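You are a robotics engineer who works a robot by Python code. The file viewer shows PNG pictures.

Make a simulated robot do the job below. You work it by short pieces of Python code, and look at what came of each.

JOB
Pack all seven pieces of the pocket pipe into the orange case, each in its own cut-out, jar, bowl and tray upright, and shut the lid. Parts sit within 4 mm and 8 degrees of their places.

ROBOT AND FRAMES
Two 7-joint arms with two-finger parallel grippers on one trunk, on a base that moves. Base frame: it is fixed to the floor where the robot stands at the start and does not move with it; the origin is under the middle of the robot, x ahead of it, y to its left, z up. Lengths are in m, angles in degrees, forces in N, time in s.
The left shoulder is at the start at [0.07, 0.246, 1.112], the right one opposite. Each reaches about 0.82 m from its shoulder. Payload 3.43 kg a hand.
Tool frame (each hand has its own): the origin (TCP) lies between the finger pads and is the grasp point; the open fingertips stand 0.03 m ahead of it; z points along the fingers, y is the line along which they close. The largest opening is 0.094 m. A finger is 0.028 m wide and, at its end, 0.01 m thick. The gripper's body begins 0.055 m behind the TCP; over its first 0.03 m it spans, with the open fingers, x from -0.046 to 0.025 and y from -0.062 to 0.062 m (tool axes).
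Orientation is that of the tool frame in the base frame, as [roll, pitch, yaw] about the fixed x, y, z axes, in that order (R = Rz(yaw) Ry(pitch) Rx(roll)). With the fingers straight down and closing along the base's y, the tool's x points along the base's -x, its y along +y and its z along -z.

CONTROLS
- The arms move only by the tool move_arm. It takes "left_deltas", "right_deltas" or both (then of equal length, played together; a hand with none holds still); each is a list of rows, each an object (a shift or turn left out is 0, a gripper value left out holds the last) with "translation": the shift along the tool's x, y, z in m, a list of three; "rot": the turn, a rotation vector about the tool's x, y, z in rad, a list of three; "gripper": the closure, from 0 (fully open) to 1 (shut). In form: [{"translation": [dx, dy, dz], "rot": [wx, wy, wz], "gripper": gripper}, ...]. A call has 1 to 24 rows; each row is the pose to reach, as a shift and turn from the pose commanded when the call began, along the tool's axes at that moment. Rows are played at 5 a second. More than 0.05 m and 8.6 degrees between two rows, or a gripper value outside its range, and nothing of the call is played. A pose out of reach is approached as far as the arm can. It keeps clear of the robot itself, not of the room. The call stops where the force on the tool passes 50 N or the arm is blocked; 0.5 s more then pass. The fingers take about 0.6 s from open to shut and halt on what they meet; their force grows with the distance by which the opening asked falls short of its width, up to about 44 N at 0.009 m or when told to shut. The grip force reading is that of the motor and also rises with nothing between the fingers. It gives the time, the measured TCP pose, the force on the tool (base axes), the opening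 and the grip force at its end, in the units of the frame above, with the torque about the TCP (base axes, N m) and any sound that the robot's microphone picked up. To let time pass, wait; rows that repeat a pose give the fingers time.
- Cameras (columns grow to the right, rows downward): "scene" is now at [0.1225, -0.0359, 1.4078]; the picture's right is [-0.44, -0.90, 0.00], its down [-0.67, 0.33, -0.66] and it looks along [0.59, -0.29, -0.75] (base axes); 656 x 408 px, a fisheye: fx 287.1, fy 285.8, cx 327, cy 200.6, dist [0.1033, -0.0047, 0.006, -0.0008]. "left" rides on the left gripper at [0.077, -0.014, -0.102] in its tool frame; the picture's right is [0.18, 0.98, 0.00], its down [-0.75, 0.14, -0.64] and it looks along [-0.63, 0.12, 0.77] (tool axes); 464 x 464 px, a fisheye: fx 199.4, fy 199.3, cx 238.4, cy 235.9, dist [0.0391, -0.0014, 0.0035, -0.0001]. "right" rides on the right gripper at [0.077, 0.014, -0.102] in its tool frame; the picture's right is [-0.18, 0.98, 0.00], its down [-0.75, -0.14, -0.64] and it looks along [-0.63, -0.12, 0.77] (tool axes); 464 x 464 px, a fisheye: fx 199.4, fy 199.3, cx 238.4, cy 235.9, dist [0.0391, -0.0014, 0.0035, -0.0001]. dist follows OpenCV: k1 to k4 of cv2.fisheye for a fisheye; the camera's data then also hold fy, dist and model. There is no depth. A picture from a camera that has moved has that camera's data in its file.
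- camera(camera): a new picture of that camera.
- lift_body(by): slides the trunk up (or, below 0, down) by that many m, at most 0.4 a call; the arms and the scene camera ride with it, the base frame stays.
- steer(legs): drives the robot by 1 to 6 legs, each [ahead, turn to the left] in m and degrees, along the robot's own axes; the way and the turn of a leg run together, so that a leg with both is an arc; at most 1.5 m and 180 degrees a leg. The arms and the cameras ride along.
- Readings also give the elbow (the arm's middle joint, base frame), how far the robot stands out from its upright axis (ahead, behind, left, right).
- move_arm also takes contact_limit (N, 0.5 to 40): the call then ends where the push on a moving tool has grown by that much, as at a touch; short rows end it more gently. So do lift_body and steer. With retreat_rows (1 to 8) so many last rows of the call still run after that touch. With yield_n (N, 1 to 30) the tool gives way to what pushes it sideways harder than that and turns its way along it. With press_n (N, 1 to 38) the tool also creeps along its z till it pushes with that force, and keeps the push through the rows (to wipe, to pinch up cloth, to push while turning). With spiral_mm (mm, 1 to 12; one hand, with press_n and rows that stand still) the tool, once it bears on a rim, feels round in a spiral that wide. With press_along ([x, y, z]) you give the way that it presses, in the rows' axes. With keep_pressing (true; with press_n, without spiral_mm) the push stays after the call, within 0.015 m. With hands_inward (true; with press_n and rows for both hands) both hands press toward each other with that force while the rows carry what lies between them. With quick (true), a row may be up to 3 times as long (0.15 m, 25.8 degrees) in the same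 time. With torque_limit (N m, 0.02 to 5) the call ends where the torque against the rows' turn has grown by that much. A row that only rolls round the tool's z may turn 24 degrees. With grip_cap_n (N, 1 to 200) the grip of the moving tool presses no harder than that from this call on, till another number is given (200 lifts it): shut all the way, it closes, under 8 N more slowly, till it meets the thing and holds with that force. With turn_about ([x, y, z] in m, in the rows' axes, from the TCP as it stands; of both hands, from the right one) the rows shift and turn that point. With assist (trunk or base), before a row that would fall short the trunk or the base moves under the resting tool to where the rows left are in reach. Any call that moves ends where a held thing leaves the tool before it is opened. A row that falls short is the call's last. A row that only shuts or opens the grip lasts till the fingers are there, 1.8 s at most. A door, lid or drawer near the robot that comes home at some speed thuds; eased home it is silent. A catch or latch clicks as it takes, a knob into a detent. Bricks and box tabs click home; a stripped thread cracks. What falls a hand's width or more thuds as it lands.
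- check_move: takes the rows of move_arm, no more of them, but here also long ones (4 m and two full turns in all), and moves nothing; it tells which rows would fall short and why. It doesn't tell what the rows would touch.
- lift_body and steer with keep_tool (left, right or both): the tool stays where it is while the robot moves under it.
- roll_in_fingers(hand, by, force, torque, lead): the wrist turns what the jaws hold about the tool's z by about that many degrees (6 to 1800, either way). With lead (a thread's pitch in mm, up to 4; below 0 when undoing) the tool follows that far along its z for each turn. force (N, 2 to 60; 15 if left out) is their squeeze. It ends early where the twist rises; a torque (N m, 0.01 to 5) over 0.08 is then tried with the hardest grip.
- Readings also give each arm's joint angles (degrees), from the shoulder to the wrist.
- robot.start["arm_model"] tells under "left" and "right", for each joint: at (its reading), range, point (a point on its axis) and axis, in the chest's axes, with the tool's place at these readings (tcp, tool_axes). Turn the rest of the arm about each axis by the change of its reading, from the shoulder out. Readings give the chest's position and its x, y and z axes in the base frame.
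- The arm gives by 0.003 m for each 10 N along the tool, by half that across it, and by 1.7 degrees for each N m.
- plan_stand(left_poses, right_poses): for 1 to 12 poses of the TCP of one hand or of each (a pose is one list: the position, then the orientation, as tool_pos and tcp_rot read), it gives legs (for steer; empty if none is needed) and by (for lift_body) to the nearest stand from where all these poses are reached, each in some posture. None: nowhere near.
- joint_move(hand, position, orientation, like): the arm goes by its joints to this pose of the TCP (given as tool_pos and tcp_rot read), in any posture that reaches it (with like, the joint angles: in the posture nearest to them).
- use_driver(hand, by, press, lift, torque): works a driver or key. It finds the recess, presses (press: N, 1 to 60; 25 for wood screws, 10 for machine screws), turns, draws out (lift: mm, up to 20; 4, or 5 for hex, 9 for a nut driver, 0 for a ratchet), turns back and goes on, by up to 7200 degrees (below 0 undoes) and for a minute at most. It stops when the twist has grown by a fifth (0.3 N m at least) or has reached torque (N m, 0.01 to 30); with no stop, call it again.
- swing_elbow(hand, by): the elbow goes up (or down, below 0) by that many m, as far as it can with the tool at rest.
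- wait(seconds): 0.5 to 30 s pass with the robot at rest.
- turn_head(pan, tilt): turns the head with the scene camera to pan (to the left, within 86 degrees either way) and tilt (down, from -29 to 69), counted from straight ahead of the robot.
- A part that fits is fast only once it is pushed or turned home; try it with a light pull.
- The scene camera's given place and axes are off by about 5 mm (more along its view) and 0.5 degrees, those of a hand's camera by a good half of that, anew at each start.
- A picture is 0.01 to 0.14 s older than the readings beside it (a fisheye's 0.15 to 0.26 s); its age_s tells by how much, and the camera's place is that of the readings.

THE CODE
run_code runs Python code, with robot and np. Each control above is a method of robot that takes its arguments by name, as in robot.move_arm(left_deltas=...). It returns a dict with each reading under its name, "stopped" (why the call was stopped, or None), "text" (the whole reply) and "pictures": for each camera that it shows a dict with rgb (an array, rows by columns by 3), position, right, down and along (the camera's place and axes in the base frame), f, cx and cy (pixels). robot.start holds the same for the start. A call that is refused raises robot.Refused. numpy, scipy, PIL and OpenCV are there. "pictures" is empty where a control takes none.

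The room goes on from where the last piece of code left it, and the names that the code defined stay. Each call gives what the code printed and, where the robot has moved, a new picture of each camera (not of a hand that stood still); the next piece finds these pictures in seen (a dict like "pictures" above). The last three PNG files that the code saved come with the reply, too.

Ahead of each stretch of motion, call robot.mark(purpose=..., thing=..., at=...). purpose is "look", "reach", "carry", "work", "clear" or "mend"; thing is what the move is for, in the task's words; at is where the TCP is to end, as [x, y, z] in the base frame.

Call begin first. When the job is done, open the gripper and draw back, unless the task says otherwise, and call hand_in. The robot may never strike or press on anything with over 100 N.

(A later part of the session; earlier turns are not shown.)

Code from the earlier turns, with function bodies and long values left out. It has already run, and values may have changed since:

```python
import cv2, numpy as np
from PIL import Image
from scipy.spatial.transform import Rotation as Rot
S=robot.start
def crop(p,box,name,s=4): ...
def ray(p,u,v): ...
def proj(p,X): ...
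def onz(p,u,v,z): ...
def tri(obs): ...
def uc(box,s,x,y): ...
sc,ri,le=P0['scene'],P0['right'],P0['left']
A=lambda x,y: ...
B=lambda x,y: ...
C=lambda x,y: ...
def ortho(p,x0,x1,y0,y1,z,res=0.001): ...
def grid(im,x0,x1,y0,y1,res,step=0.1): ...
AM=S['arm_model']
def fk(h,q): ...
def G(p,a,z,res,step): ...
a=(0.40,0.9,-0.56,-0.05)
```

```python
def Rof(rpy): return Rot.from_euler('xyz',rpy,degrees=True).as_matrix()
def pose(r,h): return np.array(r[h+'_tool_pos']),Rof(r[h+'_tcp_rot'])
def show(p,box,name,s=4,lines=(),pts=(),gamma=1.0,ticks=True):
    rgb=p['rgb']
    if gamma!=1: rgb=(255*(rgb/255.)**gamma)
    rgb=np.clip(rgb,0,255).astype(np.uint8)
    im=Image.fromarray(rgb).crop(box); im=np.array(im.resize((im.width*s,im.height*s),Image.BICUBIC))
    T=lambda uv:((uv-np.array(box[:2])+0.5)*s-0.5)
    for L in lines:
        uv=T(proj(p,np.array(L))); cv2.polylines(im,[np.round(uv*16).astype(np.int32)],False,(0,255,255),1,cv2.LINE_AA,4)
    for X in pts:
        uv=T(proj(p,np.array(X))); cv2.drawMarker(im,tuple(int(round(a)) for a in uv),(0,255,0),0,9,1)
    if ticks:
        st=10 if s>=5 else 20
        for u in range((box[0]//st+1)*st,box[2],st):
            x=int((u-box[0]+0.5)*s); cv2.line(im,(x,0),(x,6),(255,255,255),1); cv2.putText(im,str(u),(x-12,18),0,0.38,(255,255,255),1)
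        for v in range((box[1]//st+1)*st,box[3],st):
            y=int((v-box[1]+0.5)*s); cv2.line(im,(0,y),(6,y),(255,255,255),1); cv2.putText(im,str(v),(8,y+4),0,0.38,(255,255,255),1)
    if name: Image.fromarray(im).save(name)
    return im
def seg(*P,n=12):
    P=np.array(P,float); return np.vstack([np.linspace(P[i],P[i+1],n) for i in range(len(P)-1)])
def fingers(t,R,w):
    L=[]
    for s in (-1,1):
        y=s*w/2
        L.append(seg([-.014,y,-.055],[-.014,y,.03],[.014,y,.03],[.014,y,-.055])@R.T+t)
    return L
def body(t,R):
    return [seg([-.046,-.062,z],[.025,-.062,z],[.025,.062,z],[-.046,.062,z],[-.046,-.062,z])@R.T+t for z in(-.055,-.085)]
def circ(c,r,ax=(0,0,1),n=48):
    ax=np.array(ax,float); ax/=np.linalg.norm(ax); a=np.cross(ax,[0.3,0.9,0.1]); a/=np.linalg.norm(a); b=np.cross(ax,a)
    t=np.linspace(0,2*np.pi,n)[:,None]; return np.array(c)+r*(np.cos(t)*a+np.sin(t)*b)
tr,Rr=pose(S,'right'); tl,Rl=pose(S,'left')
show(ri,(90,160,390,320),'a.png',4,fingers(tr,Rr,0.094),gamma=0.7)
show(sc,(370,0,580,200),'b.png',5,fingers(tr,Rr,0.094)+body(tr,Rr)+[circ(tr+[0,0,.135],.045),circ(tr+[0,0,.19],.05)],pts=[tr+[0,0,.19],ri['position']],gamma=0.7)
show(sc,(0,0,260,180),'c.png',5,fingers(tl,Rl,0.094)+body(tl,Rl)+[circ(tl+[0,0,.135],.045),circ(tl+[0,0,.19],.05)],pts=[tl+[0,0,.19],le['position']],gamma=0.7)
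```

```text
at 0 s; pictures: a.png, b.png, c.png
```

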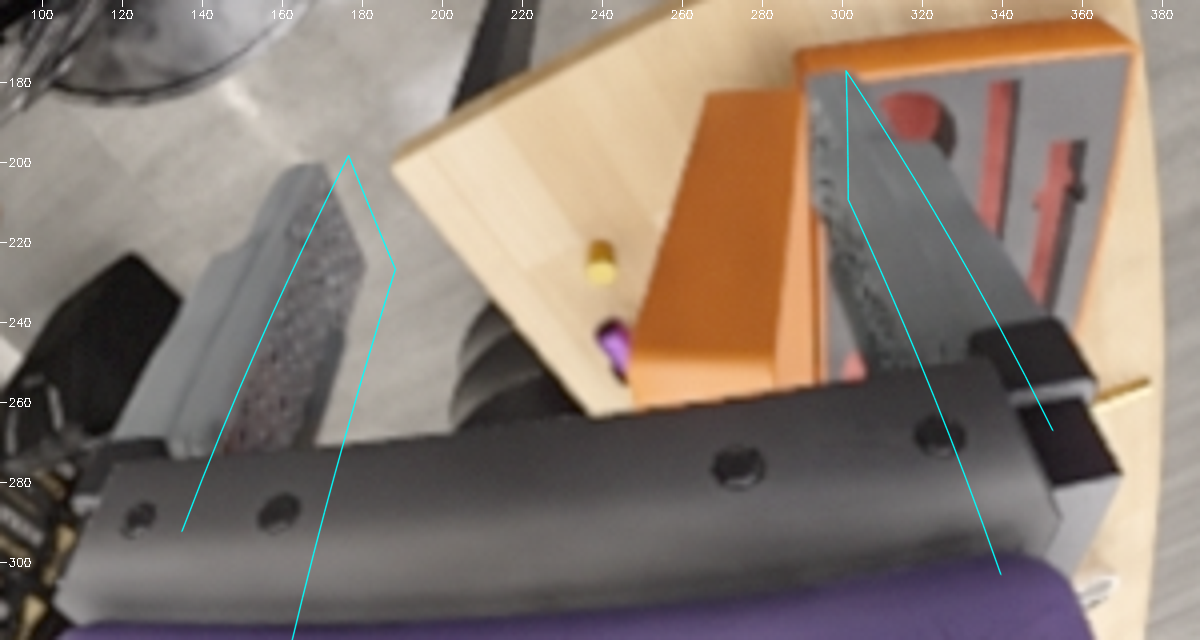

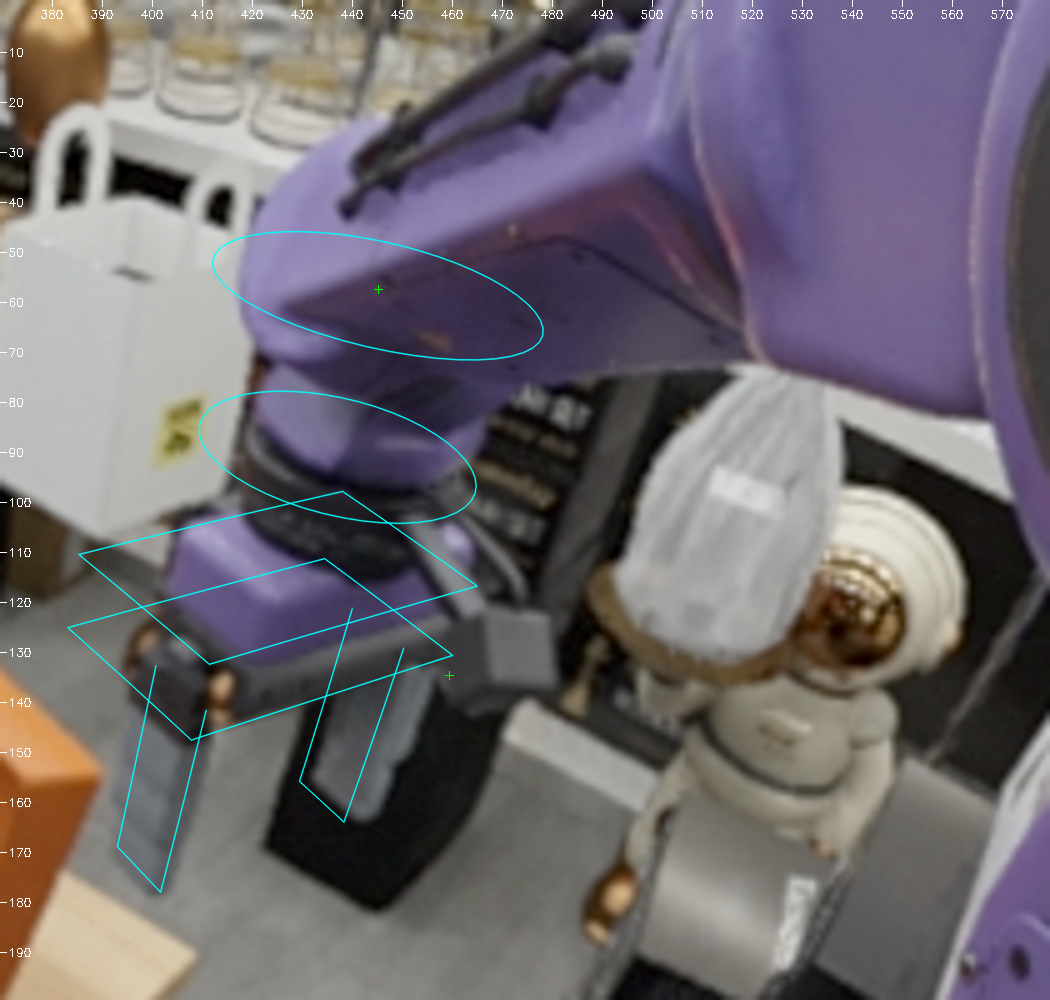

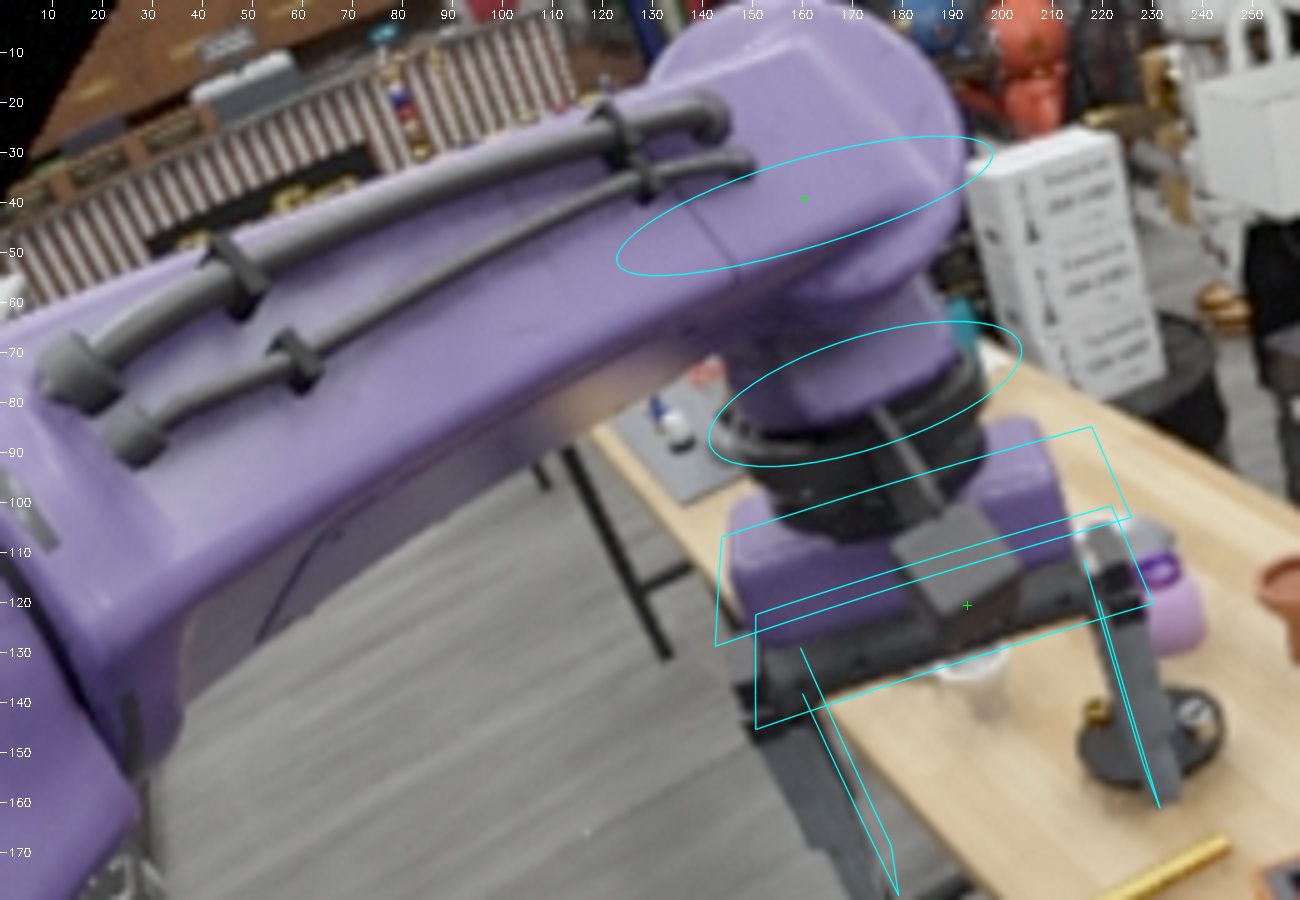

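```python
from scipy.interpolate import PchipInterpolator
from scipy.spatial.transform import Slerp
def ori(az,tilt=0,side=0):
    # az: azimuth of tool x (camera side); tilt>0 leans the wrist toward tool +x; side>0 leans wrist toward tool +y
    R0=Rot.from_euler('z',az,degrees=True).as_matrix()@np.diag([1.,-1,-1])
    return R0@Rot.from_euler('x',side,degrees=True).as_matrix()@Rot.from_euler('y',-tilt,degrees=True).as_matrix()
CMD={'right':pose(S,'right'),'left':pose(S,'left')}
GR={'right':0.0,'left':0.0}
LAST=S; VIEWS=[]
def w2g(w): return float(np.clip(1-w/0.094,0,1))
def path(h,wps,v=0.04,w=7.5,ease=True):
    P=[CMD[h][0]]+[np.array(a[0],float) for a in wps]; Rs=[CMD[h][1]]
    for a in wps: Rs.append(a[1] if a[1] is not None else Rs[-1])
    d=[max(np.linalg.norm(P[i+1]-P[i])/v,np.degrees(Rot.from_matrix(Rs[i].T@Rs[i+1]).magnitude())/w,1e-3) for i in range(len(wps))]
    s=np.r_[0,np.cumsum(d)]; L=s[-1]
    n=int(np.ceil(L))+(1 if ease and L>1 else 0)
    st=np.ones(n)
    if ease and n>2: st[0]=st[-1]=0.5
    u=np.minimum(np.cumsum(st)/st.sum()*L,L)
    f=PchipInterpolator(s,np.array(P)); sl=Slerp(s,Rot.from_matrix(Rs))
    return [(f(x),sl(x).as_matrix()) for x in u]
def torows(h,ps,g=None):
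    t0,R0=CMD[h]; rows=[]
    for i,(t,R) in enumerate(ps):
        r={'translation':(R0.T@(t-t0)).tolist(),'rot':Rot.from_matrix(R0.T@R).as_rotvec().tolist()}
        if g is not None:
            gi=g[i] if isinstance(g,(list,tuple,np.ndarray)) else g
            if gi is not None: r['gripper']=float(gi)
        rows.append(r)
    return rows
def rep(r,h='right'):
    print('t',r['time'],'stopped:',r['stopped'],'| pos',r[h+'_tool_pos'],'rot',r[h+'_tcp_rot'],'F',r[h+'_force'],'T',r[h+'_torque'],'w',r[h+'_width'],'gf',r[h+'_grasp_force'])
    print('   q',r[h+'_joint angles'],'elbow',r[h+'_elbow'],'base',r['robot x, y, heading'],'chest',r['chest position'])
    ex={k:v for k,v in r.items() if k not in S}
    if ex: print('   extra',ex)
def play(h,ps,g=None,**kw):
    global LAST
    for i in range(0,len(ps),24):
        gg=g[i:i+24] if isinstance(g,(list,tuple,np.ndarray)) else g
        r=robot.move_arm(**{h+'_deltas':torows(h,ps[i:i+24],gg)},**kw); LAST=r
        if r['stopped']: CMD[h]=pose(r,h); break
        CMD[h]=ps[i:i+24][-1]
    rep(r,h); t,R=pose(r,h)
    print('   err mm',np.round((t-CMD[h][0])*1e3,1),'deg',np.round(np.degrees(Rot.from_matrix(R@CMD[h][1].T).as_rotvec()),2))
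    return r
def go(wps,g=None,h='right',v=0.04,w=7.5,**kw): return play(h,path(h,wps,v,w),g,**kw)
def snap(cam='right',n=4,keep=True):
    ps=[]
    for _ in range(n):
        r=robot.camera(camera=cam); ps.append(r['pictures'][cam])
    p=dict(ps[-1]); use=ps[1:] if n>1 else ps
    p['rgb']=np.round(np.mean([q['rgb'].astype(float) for q in use],0)).astype(np.uint8)
    p['reading']={k:v for k,v in (r if 'right_tool_pos' in r else LAST).items() if k not in('pictures','text')}
    if cam=='right' and keep: VIEWS.append(p)
    return p
ri['reading']={k:v for k,v in S.items() if k not in('pictures','text')}; VIEWS.append(ri)
print(ori(180),ori(270,15)[:,2],ori(180,0,10)[:,2])
ps=path('right',[([0.575,-0.475,1.045],ori(225,8))])
print(len(ps),robot.check_move(right_deltas=torows('right',ps+[(np.array([0.614,-0.425,0.835]),ori(270,15))]))['text'])
robot.mark(purpose='reach',thing='small gold piece of the pipe',at=[0.614,-0.425,0.835])
r=play('right',ps,w2g(0.05))
v1=snap(); show(v1,(60,40,440,330),'a.png',3)
```

```text
[[-1.  0.  0.]
 [ 0.  1.  0.]
 [ 0.  0. -1.]] [ 0.      0.2588 -0.9659] [-0.     -0.1736 -0.9848]
8 every row is in reach
t 2.2 stopped: None | pos [0.5769, -0.4745, 1.046] rot [179.8, 8.0, -135.0] F [0.4, -0.3, 0.8] T [0.01, 0.02, 0.01] w 0.0498 gf 0.1
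   q [141.6, 21.5, -15.3, 64.1, 25.1, -83.7, -46.8] elbow [0.2606, -0.3639, 1.3034] base [0.0015, 0.0028, 0.0] chest [0.0007, 0.0, 1.1114]
   extra {"right joints allow a turn about the tool's z of": [230.0, -160.0]}
   err mm [1.9 0.5 1. ] deg [0.14 0.14 0.03]
at 2 s; pictures: scene, right, a.png
```

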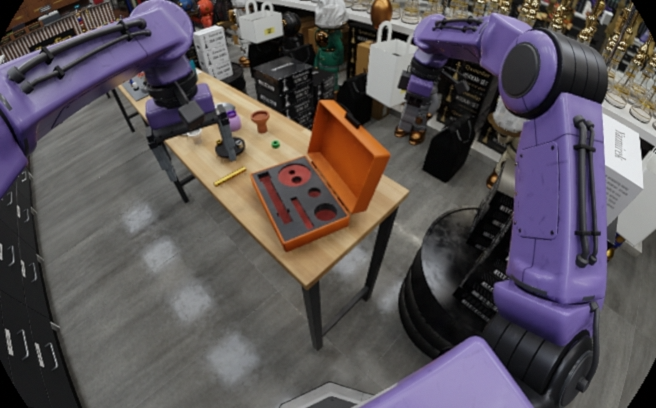

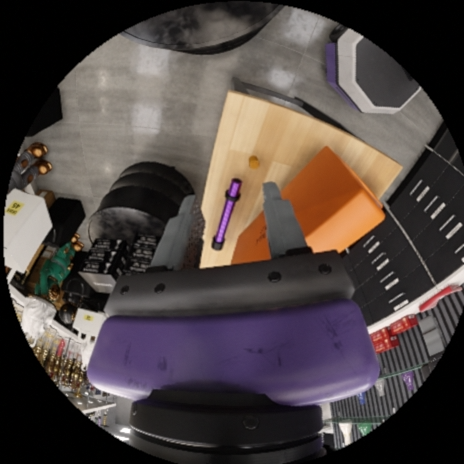

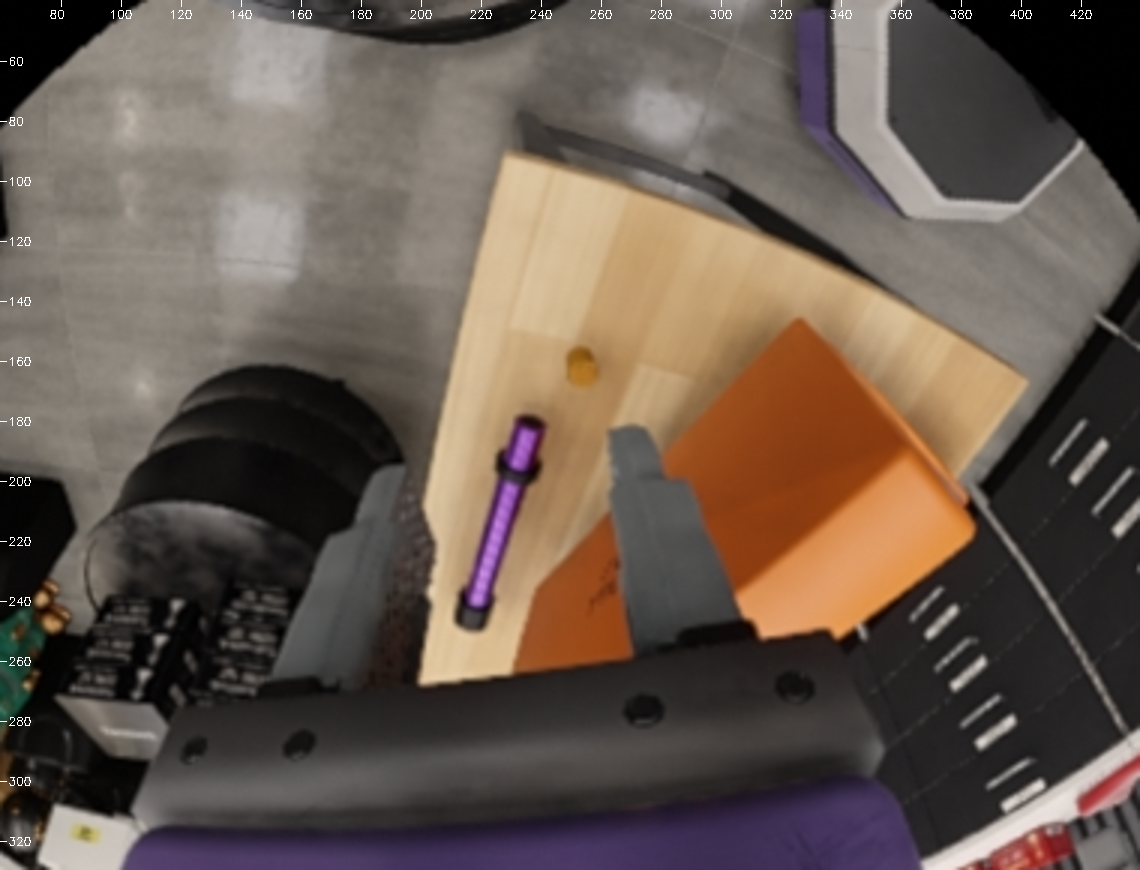

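```python
D=lambda x,y:(v1,)+uc((60,40),3,x,y)
print('table corner',tri([B(73,408),D(505,152)]))
print('table corner2',tri([B(778,72),D(1028,380)]))
print('lid top back',tri([B(312,598),D(908,452)]))
print('lid top rim',tri([B(455,598),D(976,520)]))
print('lid bottom back',tri([B(385,333),D(797,318)]))
print('gold top',tri([B(282,510),D(583,372)]))
for n,o in (('near end',D(531,424)),('flange',D(518,466)),('far end',D(472,622))): print(n,onz(*o,0.804))
print(v1['reading'].keys(), v1['position'], v1['reading']['right_tool_pos'])
for v in VIEWS:
    t,R=pose(v['reading'],'right'); print(R.T@(v['position']-t),R.T@v['right'],R.T@v['down'],R.T@v['along'])
show(v1,(195,140,285,260),'a.png',8,gamma=0.8)
```

```text
table corner (array([ 0.5362, -0.5138,  0.7897]), [array([0.9, 0.6]), array([-0.2, -1.5])])
table corner2 (array([ 0.4022, -0.121 ,  0.7884]), [array([0.6, 0.6]), array([ 0. , -0.7])])
lid top back (array([ 0.5068, -0.382 ,  0.9988]), [array([1.2, 1.5]), array([ 0. , -2.5])])
lid top rim (array([ 0.5043, -0.3408,  1.0078]), [array([0.4, 0.5]), array([-0. , -0.7])])
lid bottom back (array([ 0.5065, -0.3396,  0.8296]), [array([1.4, 1.5]), array([-0. , -2.3])])
gold top (array([ 0.6129, -0.4086,  0.8137]), [array([1. , 1.2]), array([-0.1, -2. ])])
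near end [ 0.6683 -0.4073  0.804 ]
flange [ 0.701  -0.3958  0.804 ]
far end [ 0.8625 -0.338   0.804 ]
dict_keys(['stopped', 'time', 'left_tool_pos', 'left_tcp_rot', 'left_force', 'left_torque', 'left_width', 'left_grasp_force', 'left_joint angles', 'left_elbow', 'right_tool_pos', 'right_tcp_rot', 'right_force', 'right_torque', 'right_width', 'right_grasp_force', 'right_joint angles', 'right_elbow', "right joints allow a turn about the tool's z of", 'trunk travel left (down, up)', 'robot x, y, heading', 'stands out', 'chest position', 'chest axes', 'head pan, tilt']) [ 0.5014 -0.5296  1.136 ] [0.5769, -0.4745, 1.046]
[ 0.0761  0.0129 -0.101 ] [-0.1866  0.9824 -0.0006] [-0.7534 -0.1434 -0.6418] [-0.6305 -0.1194  0.7669]
[ 0.0789  0.0148 -0.1019] [-0.1839  0.983   0.0004] [-0.7549 -0.141  -0.6405] [-0.6295 -0.1181  0.768 ]
at 2 s; pictures: a.png
```

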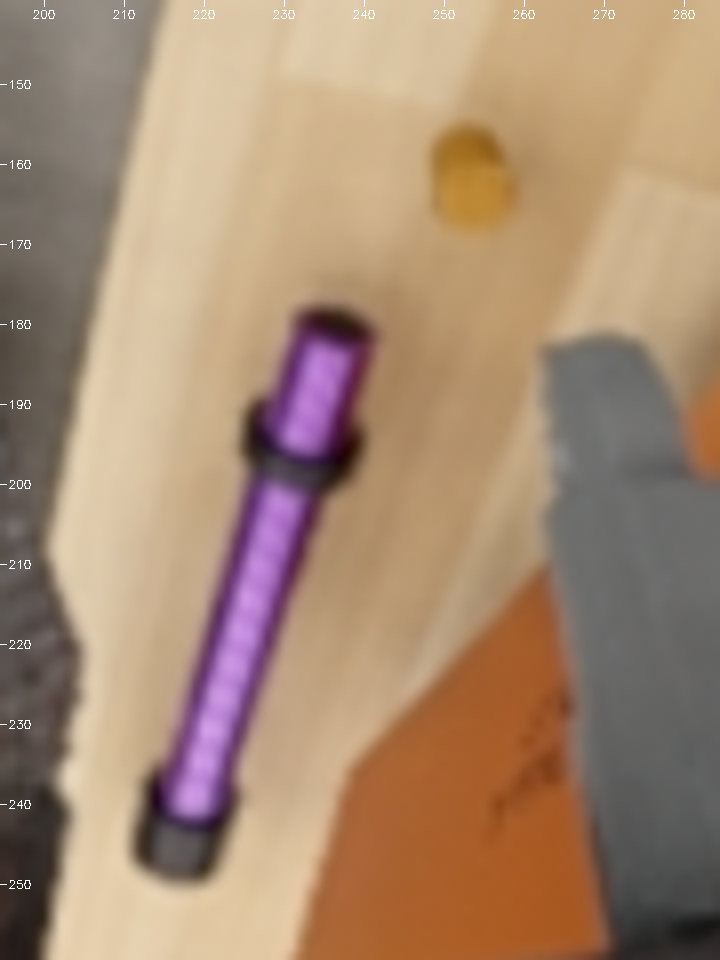

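```python
Rg=ori(268,16)
gold=np.array([0.613,-0.409,0.812])
tip=gold-Rg[:,2]*0.065
pre=tip-Rg[:,2]*0.03
print(pre)
r=go([(pre-Rg[:,2]*0.09,ori(262,15)),(pre,Rg)],w2g(0.04))
v2=snap(); s2=snap('scene')
show(v2,(60,40,440,330),'a.png',3)
show(s2,(300,30,540,220),'b.png',5,gamma=0.8)
```

```text
[ 0.6121 -0.4352  0.9033]
t 4.6 stopped: None | pos [0.6136, -0.4354, 0.9036] rot [179.7, 16.1, -92.1] F [-0.3, 0.7, -0.1] T [0.0, -0.01, 0.0] w 0.0396 gf 0.1
   q [115.9, 27.7, 1.6, 48.3, 26.3, -84.8, -87.9] elbow [0.3125, -0.3806, 1.198] base [0.0015, 0.0028, 0.0] chest [-0.0003, -0.0007, 1.1103]
   extra {"right joints allow a turn about the tool's z of": [270.0, -100.0]}
   err mm [ 1.5 -0.2  0.3] deg [ 0.11  0.28 -0.02]
at 5 s; pictures: scene, right, a.png, b.png
```

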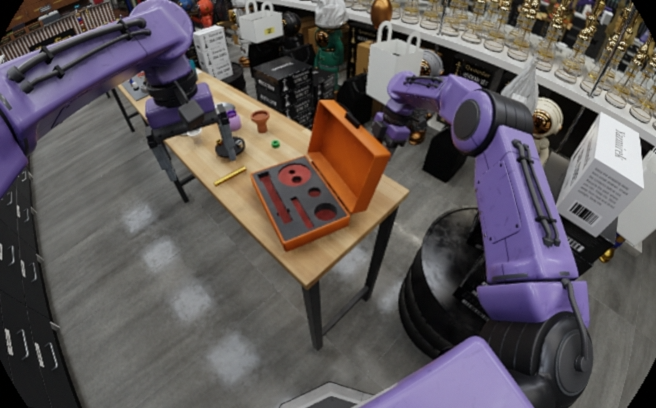

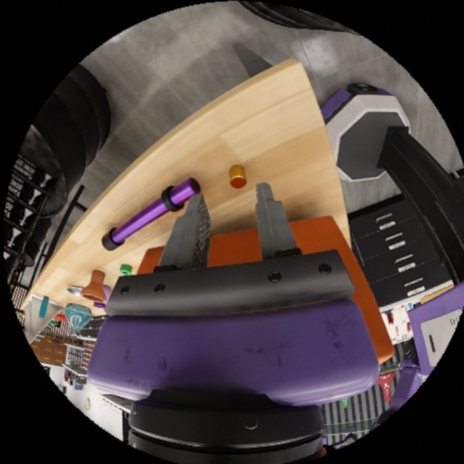

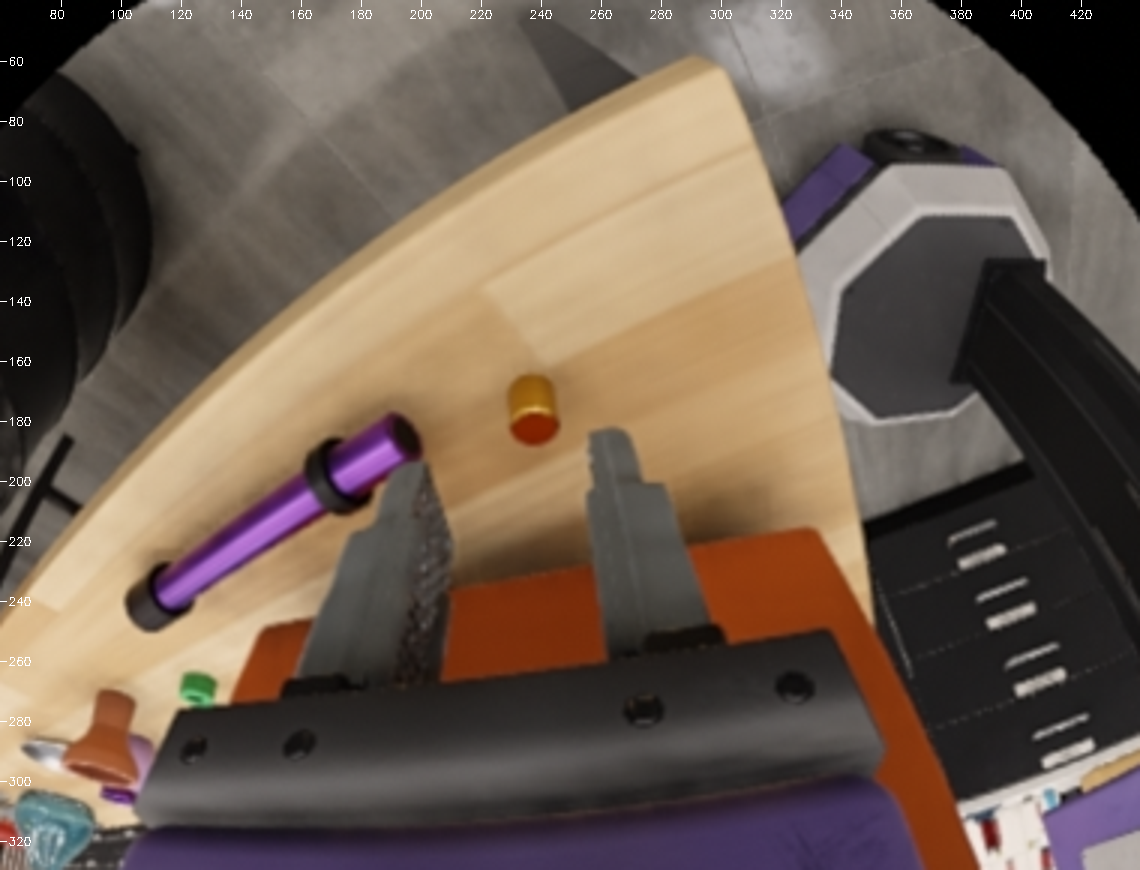

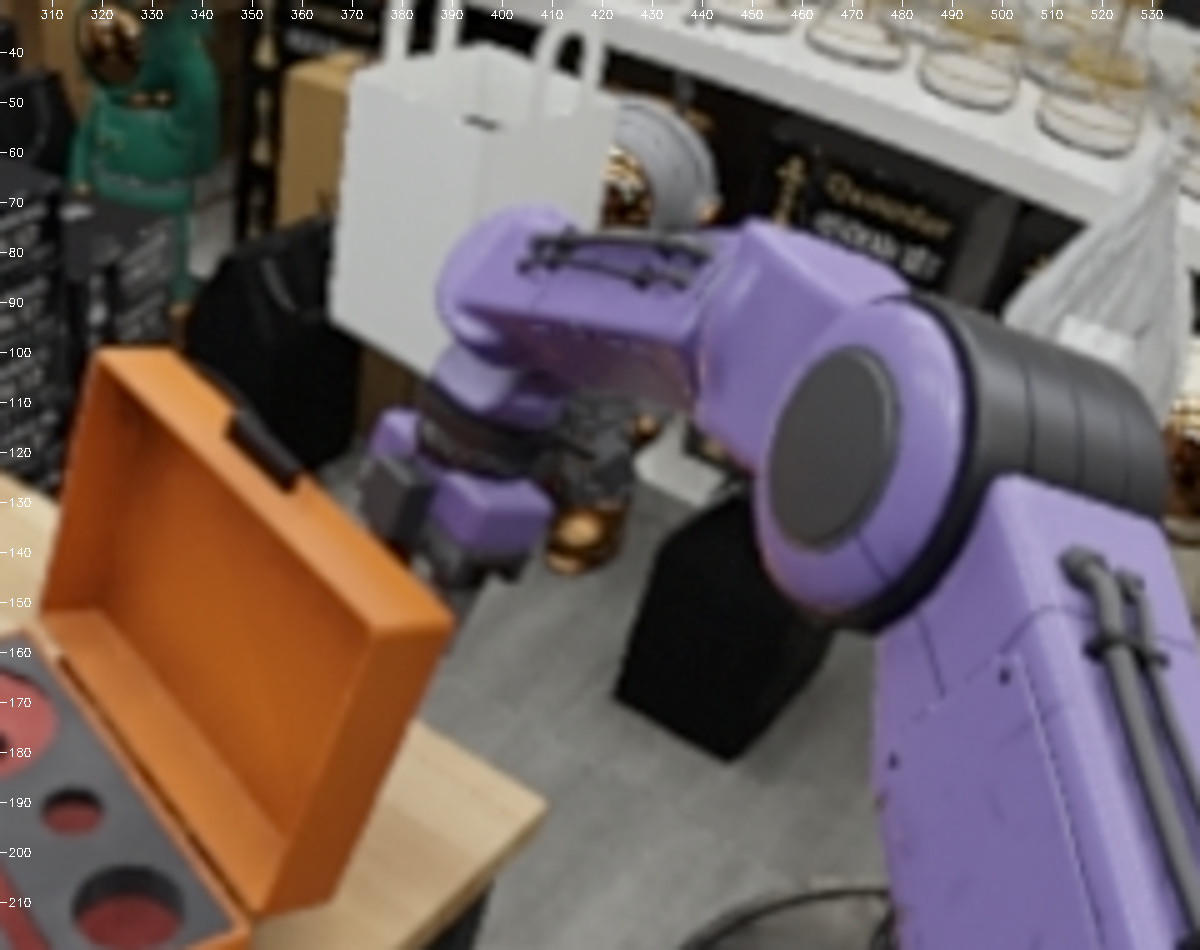

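```python
for v in VIEWS:
    t,R=pose(v['reading'],'right'); print(R.T@(v['position']-t),R.T@v['right'],R.T@v['down'],R.T@v['along'])
a=(0.38,1.0,-0.55,-0.1)
ims=[ortho(v,*a,0.789,0.001) for v in VIEWS]
Image.fromarray(np.hstack(ims)).save('a.png')
ims=[]
for v in VIEWS:
    t,R=pose(v['reading'],'right')
    ims.append(show(v,(140,168,320,238),None,7,gamma=0.8))
Image.fromarray(np.vstack(ims)).save('b.png')
def pano(p,res=0.25,el=(-60,30)):
    az=np.radians(np.arange(180,-180,-res)); e=np.radians(np.arange(el[1],el[0],-res))
    E,Az=np.meshgrid(e,az,indexing='ij'); d=np.stack([np.cos(E)*np.cos(Az),np.cos(E)*np.sin(Az),np.sin(E)],-1)
    uv=proj(p,p['position']+d).astype(np.float32); uv[(d@p['along'])<0.3]=-10
    return cv2.remap(p['rgb'],uv[...,0],uv[...,1],cv2.INTER_CUBIC),uv
Image.fromarray(np.vstack([pano(v)[0] for v in VIEWS])).save('c.png')
```

```text
[ 0.0761  0.0129 -0.101 ] [-0.1866  0.9824 -0.0006] [-0.7534 -0.1434 -0.6418] [-0.6305 -0.1194  0.7669]
[ 0.0789  0.0148 -0.1019] [-0.1839  0.983   0.0004] [-0.7549 -0.141  -0.6405] [-0.6295 -0.1181  0.768 ]
[ 0.0771  0.0148 -0.1013] [-0.1848  0.9828  0.0008] [-0.7532 -0.141  -0.6424] [-0.6313 -0.1194  0.7663]
at 5 s; pictures: a.png, b.png, c.png
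```

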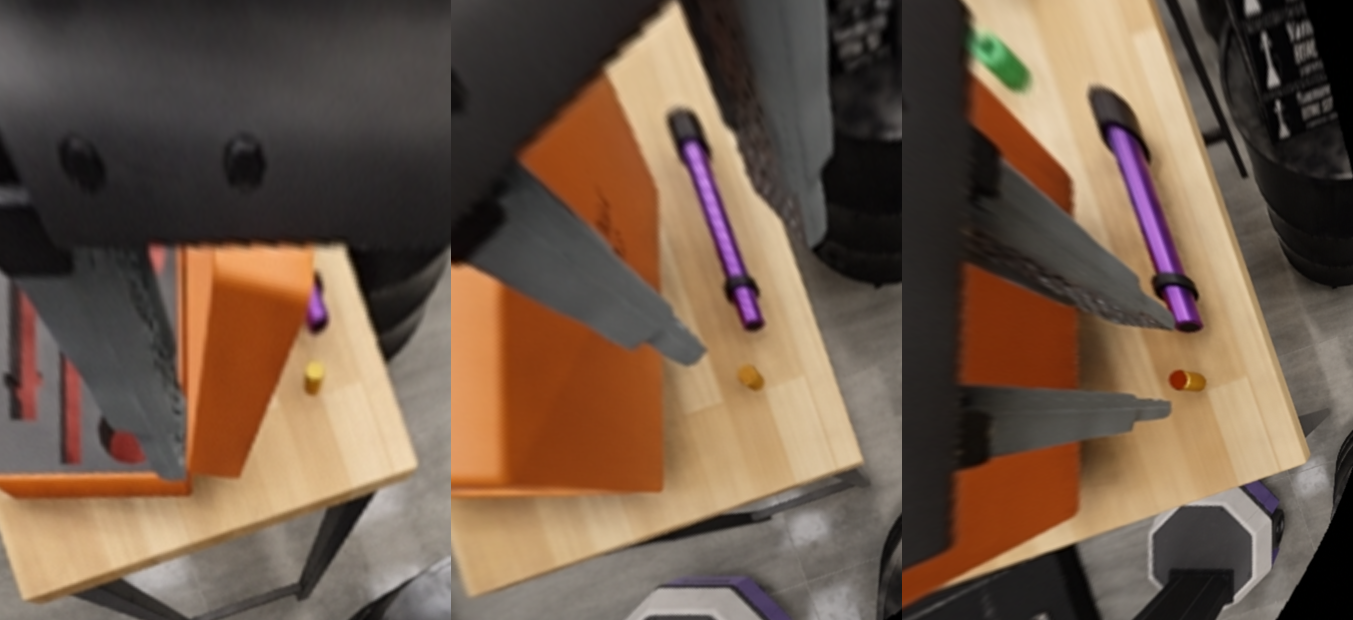

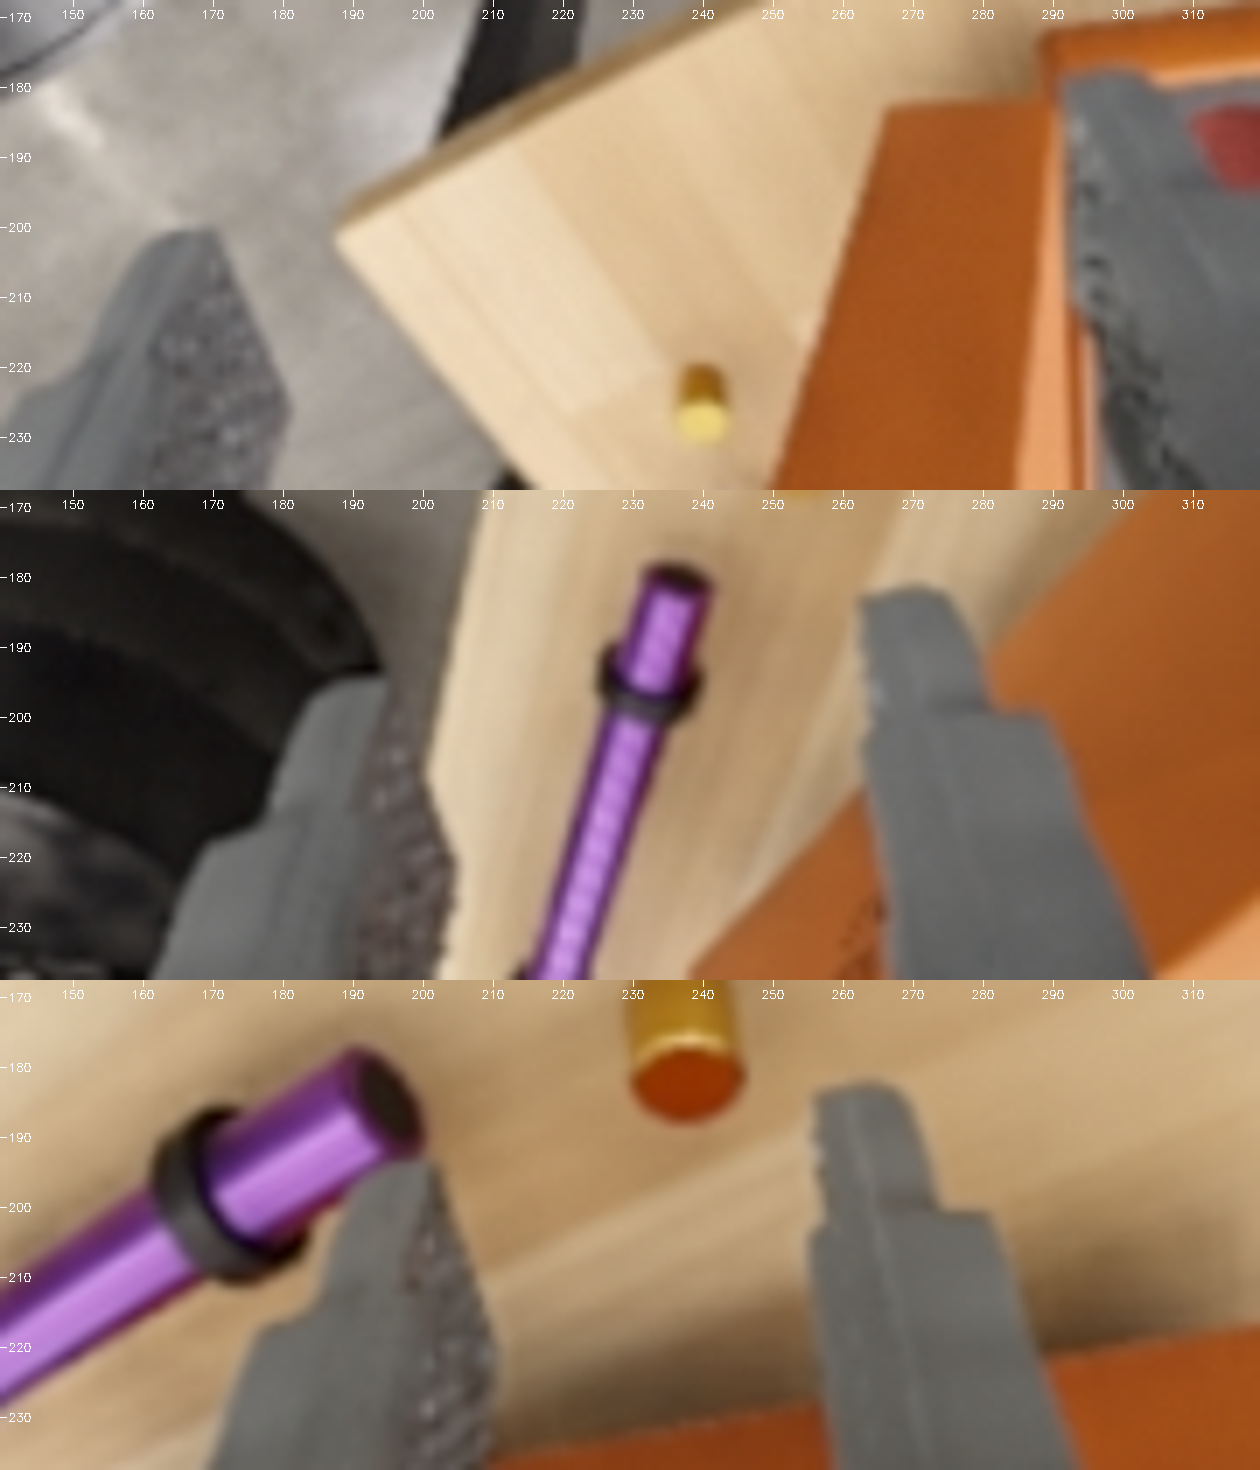

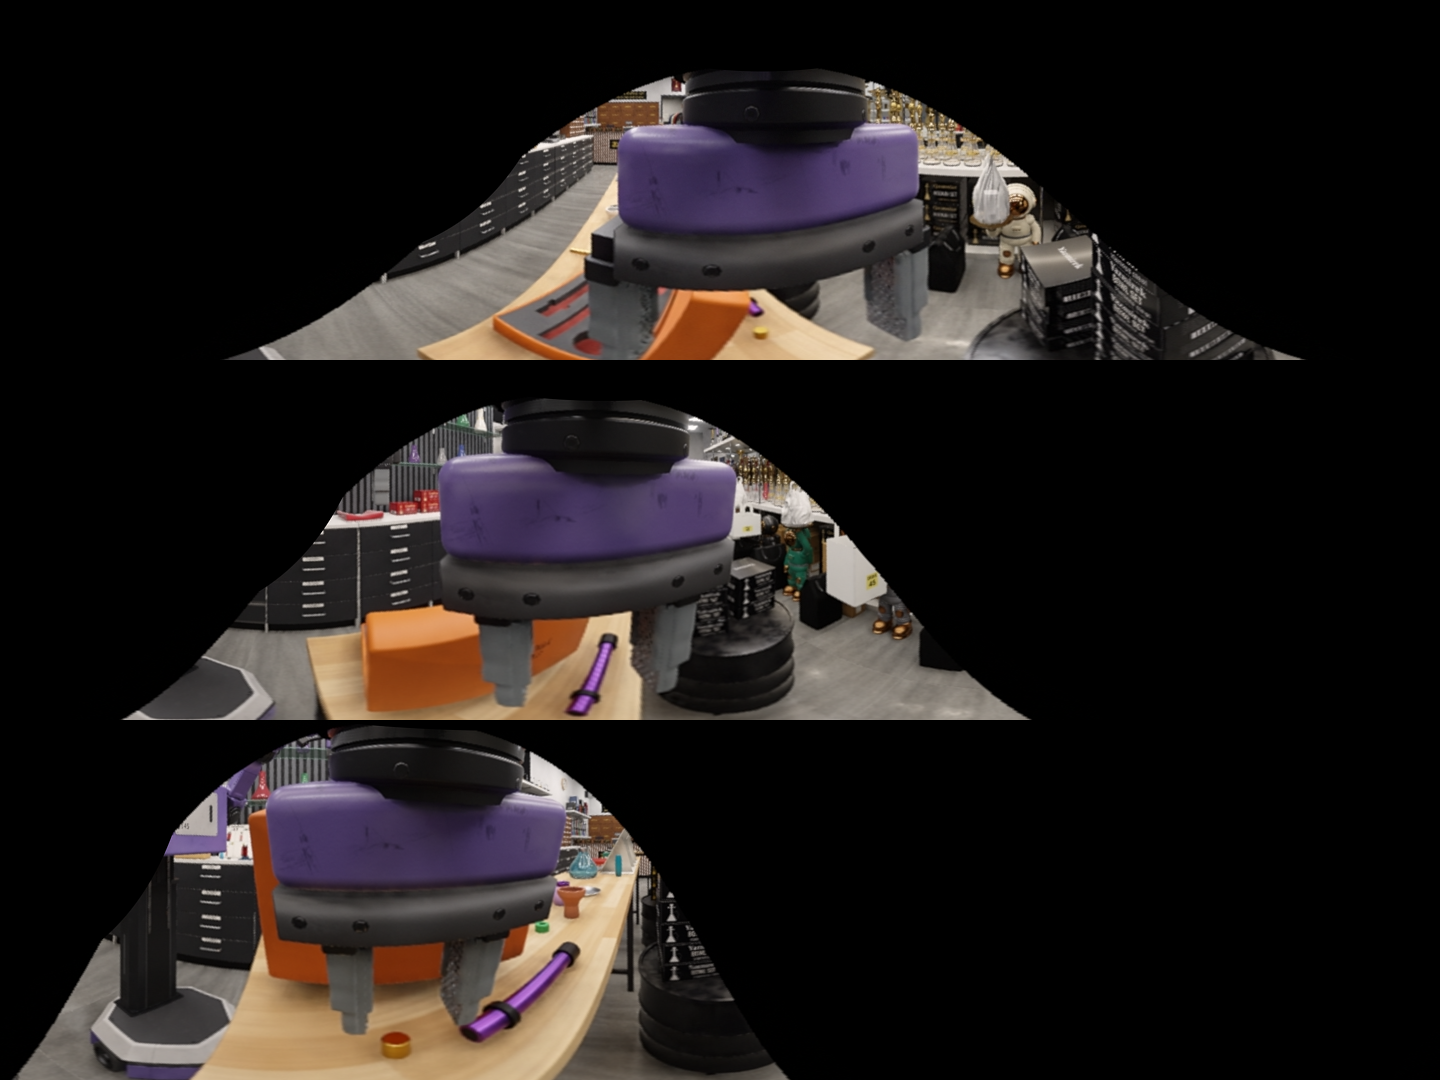

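```python
from scipy.optimize import least_squares
tc0=np.array([0.077,0.014,-0.102])
Rc0=Rot.from_matrix([np.array([pose(v['reading'],'right')[1].T@v[k] for k in('right','down','along')]).T for v in VIEWS]).mean().as_matrix()
def toolof(v):
    Rc=Rot.from_matrix(np.array([v['right'],v['down'],v['along']]).T).as_matrix(); R=Rc@Rc0.T
    return v['position']-R@tc0,R
def mk(v,t,R,cal):
    p=dict(v); Rc=R@Rot.from_rotvec(cal[3:6]).as_matrix()@Rc0
    p['position']=t+R@(tc0+cal[:3]); p['right'],p['down'],p['along']=Rc.T; p['tool']=(t,R); return p
def fixv(v,cal=None,d=None):
    cal=CAL if cal is None else cal
    t,R=toolof(v)
    if d is not None: t=t+d[:3]; R=Rot.from_rotvec(d[3:]).as_matrix()@R
    return mk(v,t,R,cal)
FP=[([.014,-.047,.03],(170.3,200.6)),([-.014,-.047,.03],(181.4,226.4)),([.014,.047,.03],(290.9,177.9)),([-.014,.047,.03],(291.9,210.1)),
    ([.014,-.025,.03],(194.6,194.4)),([-.014,-.025,.03],(205.0,222.6)),([.014,.025,.03],(262.3,182.9)),
    ([.014,-.02,.03],(201.3,192.6)),([-.014,-.02,.03],(210.7,221.6)),([.014,.02,.03],(255.6,183.6))]
SCR=[uc((60,40),3,*a) for a in [(193,750),(299,745),(644,709),(794,687)]]
b_=lambda x,y:(0,)+uc((170,100),4,x,y); d_=lambda i,x,y:(i,)+uc((60,40),3,x,y)
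TR={'tc1':[(0,187.2,201.8),d_(1,505,152),d_(2,723,68)],
    'tc2':[b_(778,72),d_(1,1028,380)],
    'lidtb':[b_(312,598),d_(1,908,452)],'lidrim':[b_(455,598),d_(1,976,520)],
    'lidbb':[(0,265.9,182.7),d_(1,797,318),d_(2,818,528)],
    'gold':[(0,239.9,227.7),(1,)+uc((195,140),8,474,193),(2,237.9,182.3)],
    'wood1':[(0,221.0,227.2),d_(1,512,329),d_(2,483,290)],
    'stemend':[(1,236.4,180.2),(2,194.4,185.3)]}
def BA(TR,extra=None,verbose=True,sp=0.0005,sr=0.07):
    names=list(TR); nv=len(VIEWS)
    X0=[tri([(VIEWS[i],u,v) for i,u,v in TR[n]])[0] for n in names]
    def res(x):
        cal=x[:6]; ex=x[6:13]; d=x[13:13+6*nv].reshape(nv,6); X=x[13+6*nv:].reshape(-1,3); out=[]
        vs=[fixv(VIEWS[i],cal,d[i]) for i in range(nv)]
        for n,Xi in zip(names,X):
            for i,u,v in TR[n]: out.append((proj(vs[i],Xi)-[u,v])/0.4)
        pt=mk(VIEWS[0],np.zeros(3),np.eye(3),cal)
        for P,uv in FP: out.append((proj(pt,np.array(P)+[np.sign(P[0])*ex[0],np.sign(P[1])*ex[1],ex[2]])-uv)/0.7)
        for y,uv in zip([-ex[5],-ex[6],ex[6],ex[5]],SCR): out.append((proj(pt,[ex[3],y,ex[4]])-uv)/1.0)
        out+=[cal[:3]/0.003,cal[3:]/np.radians(0.35),ex[:3]/0.001,[(ex[3]-0.02)/0.01],(d[:,:3]/sp).ravel(),(d[:,3:]/np.radians(sr)).ravel()]
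        if extra: out.append(extra(dict(zip(names,X))))
        return np.concatenate(out)
    x0=np.r_[np.zeros(6),0,0,0,0.02,-0.06,0.045,0.025,np.zeros(6*nv),np.ravel(X0)]
    o=least_squares(res,x0,x_scale=0.001,loss='soft_l1',f_scale=2); x=o.x
    sd=np.sqrt(np.diag(np.linalg.pinv(o.jac.T@o.jac)))
    X=dict(zip(names,x[13+6*nv:].reshape(-1,3))); d=x[13:13+6*nv].reshape(nv,6)
    if verbose:
        print('cal mm',x[:3]*1e3,'deg',np.degrees(x[3:6]),'sd',sd[:3]*1e3,np.degrees(sd[3:6]),'ex',x[6:13],'cost',o.cost)
        for n in names: print(n,X[n],[np.round(proj(fixv(VIEWS[i],x[:6],d[i]),X[n])-[u,v],1).tolist() for i,u,v in TR[n]])
    return x[:6],X,d
CAL,XX,DV=BA(TR)
print(DV)
for v in VIEWS: print(toolof(v)[0],v['reading']['right_tool_pos'])
print(CMD['right'][0])
g=XX['gold']; zt=XX['tc1'][2]
ims=[]
for v in VIEWS:
    p=fixv(v); c=proj(p,g).astype(int)
    ims.append(show(p,(c[0]-20,c[1]-25,c[0]+20,c[1]+15),None,12,[circ(g,0.008),circ([g[0],g[1],zt],0.008)]))
Image.fromarray(np.hstack(ims)).save('a.png')
```

```text
cal mm [ 1.5693  4.5103 -2.8977] deg [-0.5852 -0.2792 -0.1814] sd [0.8728 0.692  1.57  ] [0.1828 0.1871 0.193 ] ex [-0.0001  0.0007  0.0003  0.0248 -0.0637  0.0387  0.0213] cost 21.67704126058019
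tc1 [ 0.5324 -0.5059  0.7968] [[-0.0, -0.1], [0.3, 0.5], [0.1, -0.3]]
tc2 [ 0.3982 -0.1195  0.8017] [[-0.2, -0.3], [-0.0, 0.5]]
lidtb [ 0.5028 -0.3758  1.0029] [[0.2, 0.2], [0.0, -0.2]]
lidrim [ 0.4998 -0.335   1.0127] [[-0.4, -0.8], [-0.0, 0.9]]
lidbb [ 0.5016 -0.3332  0.8355] [[0.1, 0.1], [0.1, -1.0], [-0.3, 0.3]]
gold [ 0.6097 -0.4012  0.8197] [[0.2, 0.2], [-0.0, 0.2], [0.2, -0.2]]
wood1 [ 0.6161 -0.447   0.7984] [[0.5, 0.2], [-0.4, -0.7], [0.0, 0.2]]
stemend [ 0.658  -0.4049  0.8134] [[0.0, -0.1], [-0.0, 0.0]]
[[-0.0001  0.0001 -0.0003 -0.     -0.0002  0.0009]
 [ 0.0002  0.0001  0.0002  0.0004  0.0003 -0.0007]
 [-0.0001 -0.0001  0.0001 -0.0001  0.0002 -0.0002]]
[ 0.4161 -0.3771  1.07  ] [0.4152, -0.3759, 1.071]
[ 0.5749 -0.4753  1.0455] [0.5769, -0.4745, 1.046]
[ 0.6129 -0.4352  0.903 ] [0.6136, -0.4354, 0.9036]
[ 0.6121 -0.4352  0.9033]
at 5 s; pictures: a.png
```

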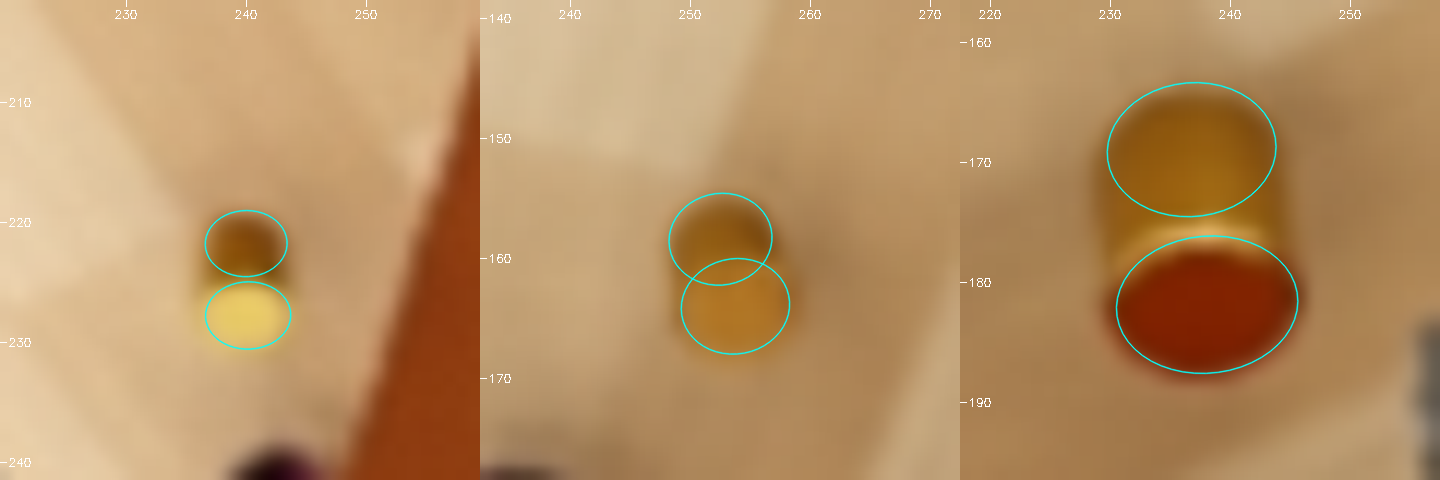

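```python
Rg=ori(268,15)
def tcp_for(P,R,pt): return np.array(P)-R@np.array(pt)
gp=tcp_for([0.6097,-0.4012,0.8197-0.0085],Rg,[0.004,0,0.03])
print(gp)
robot.mark(purpose='reach',thing='small gold piece of the pipe',at=gp.tolist())
r=go([(gp,Rg)],w2g(0.032),v=0.018)
v3=snap(); s3=snap('scene')
p=fixv(v3)
show(p,(180,150,290,250),'a.png',9,[circ(g,0.0085),circ([g[0],g[1],0.799],0.0085)]+fingers(*p['tool'],r['right_width']))
show(s3,(300,60,540,220),'b.png',5,gamma=0.8)
show(v3,(60,40,440,330),'c.png',3)
```

```text
[ 0.6096 -0.4051  0.8412]
t 6.0 stopped: None | pos [0.6102, -0.4053, 0.8414] rot [179.9, 15.0, -92.1] F [-0.2, 0.5, -0.7] T [0.04, 0.02, 0.0] w 0.0317 gf 0.1
   q [112.0, 25.2, 2.1, 53.7, 23.5, -72.9, -91.6] elbow [0.3246, -0.367, 1.1807] base [0.0015, 0.0028, 0.0] chest [-0.0002, -0.0006, 1.1103]
   extra {"right joints allow a turn about the tool's z of": [270.0, -100.0]}
   err mm [ 0.6 -0.2  0.2] deg [ 0.    0.1  -0.07]
at 6 s; pictures: scene, right, a.png, b.png, c.png
```

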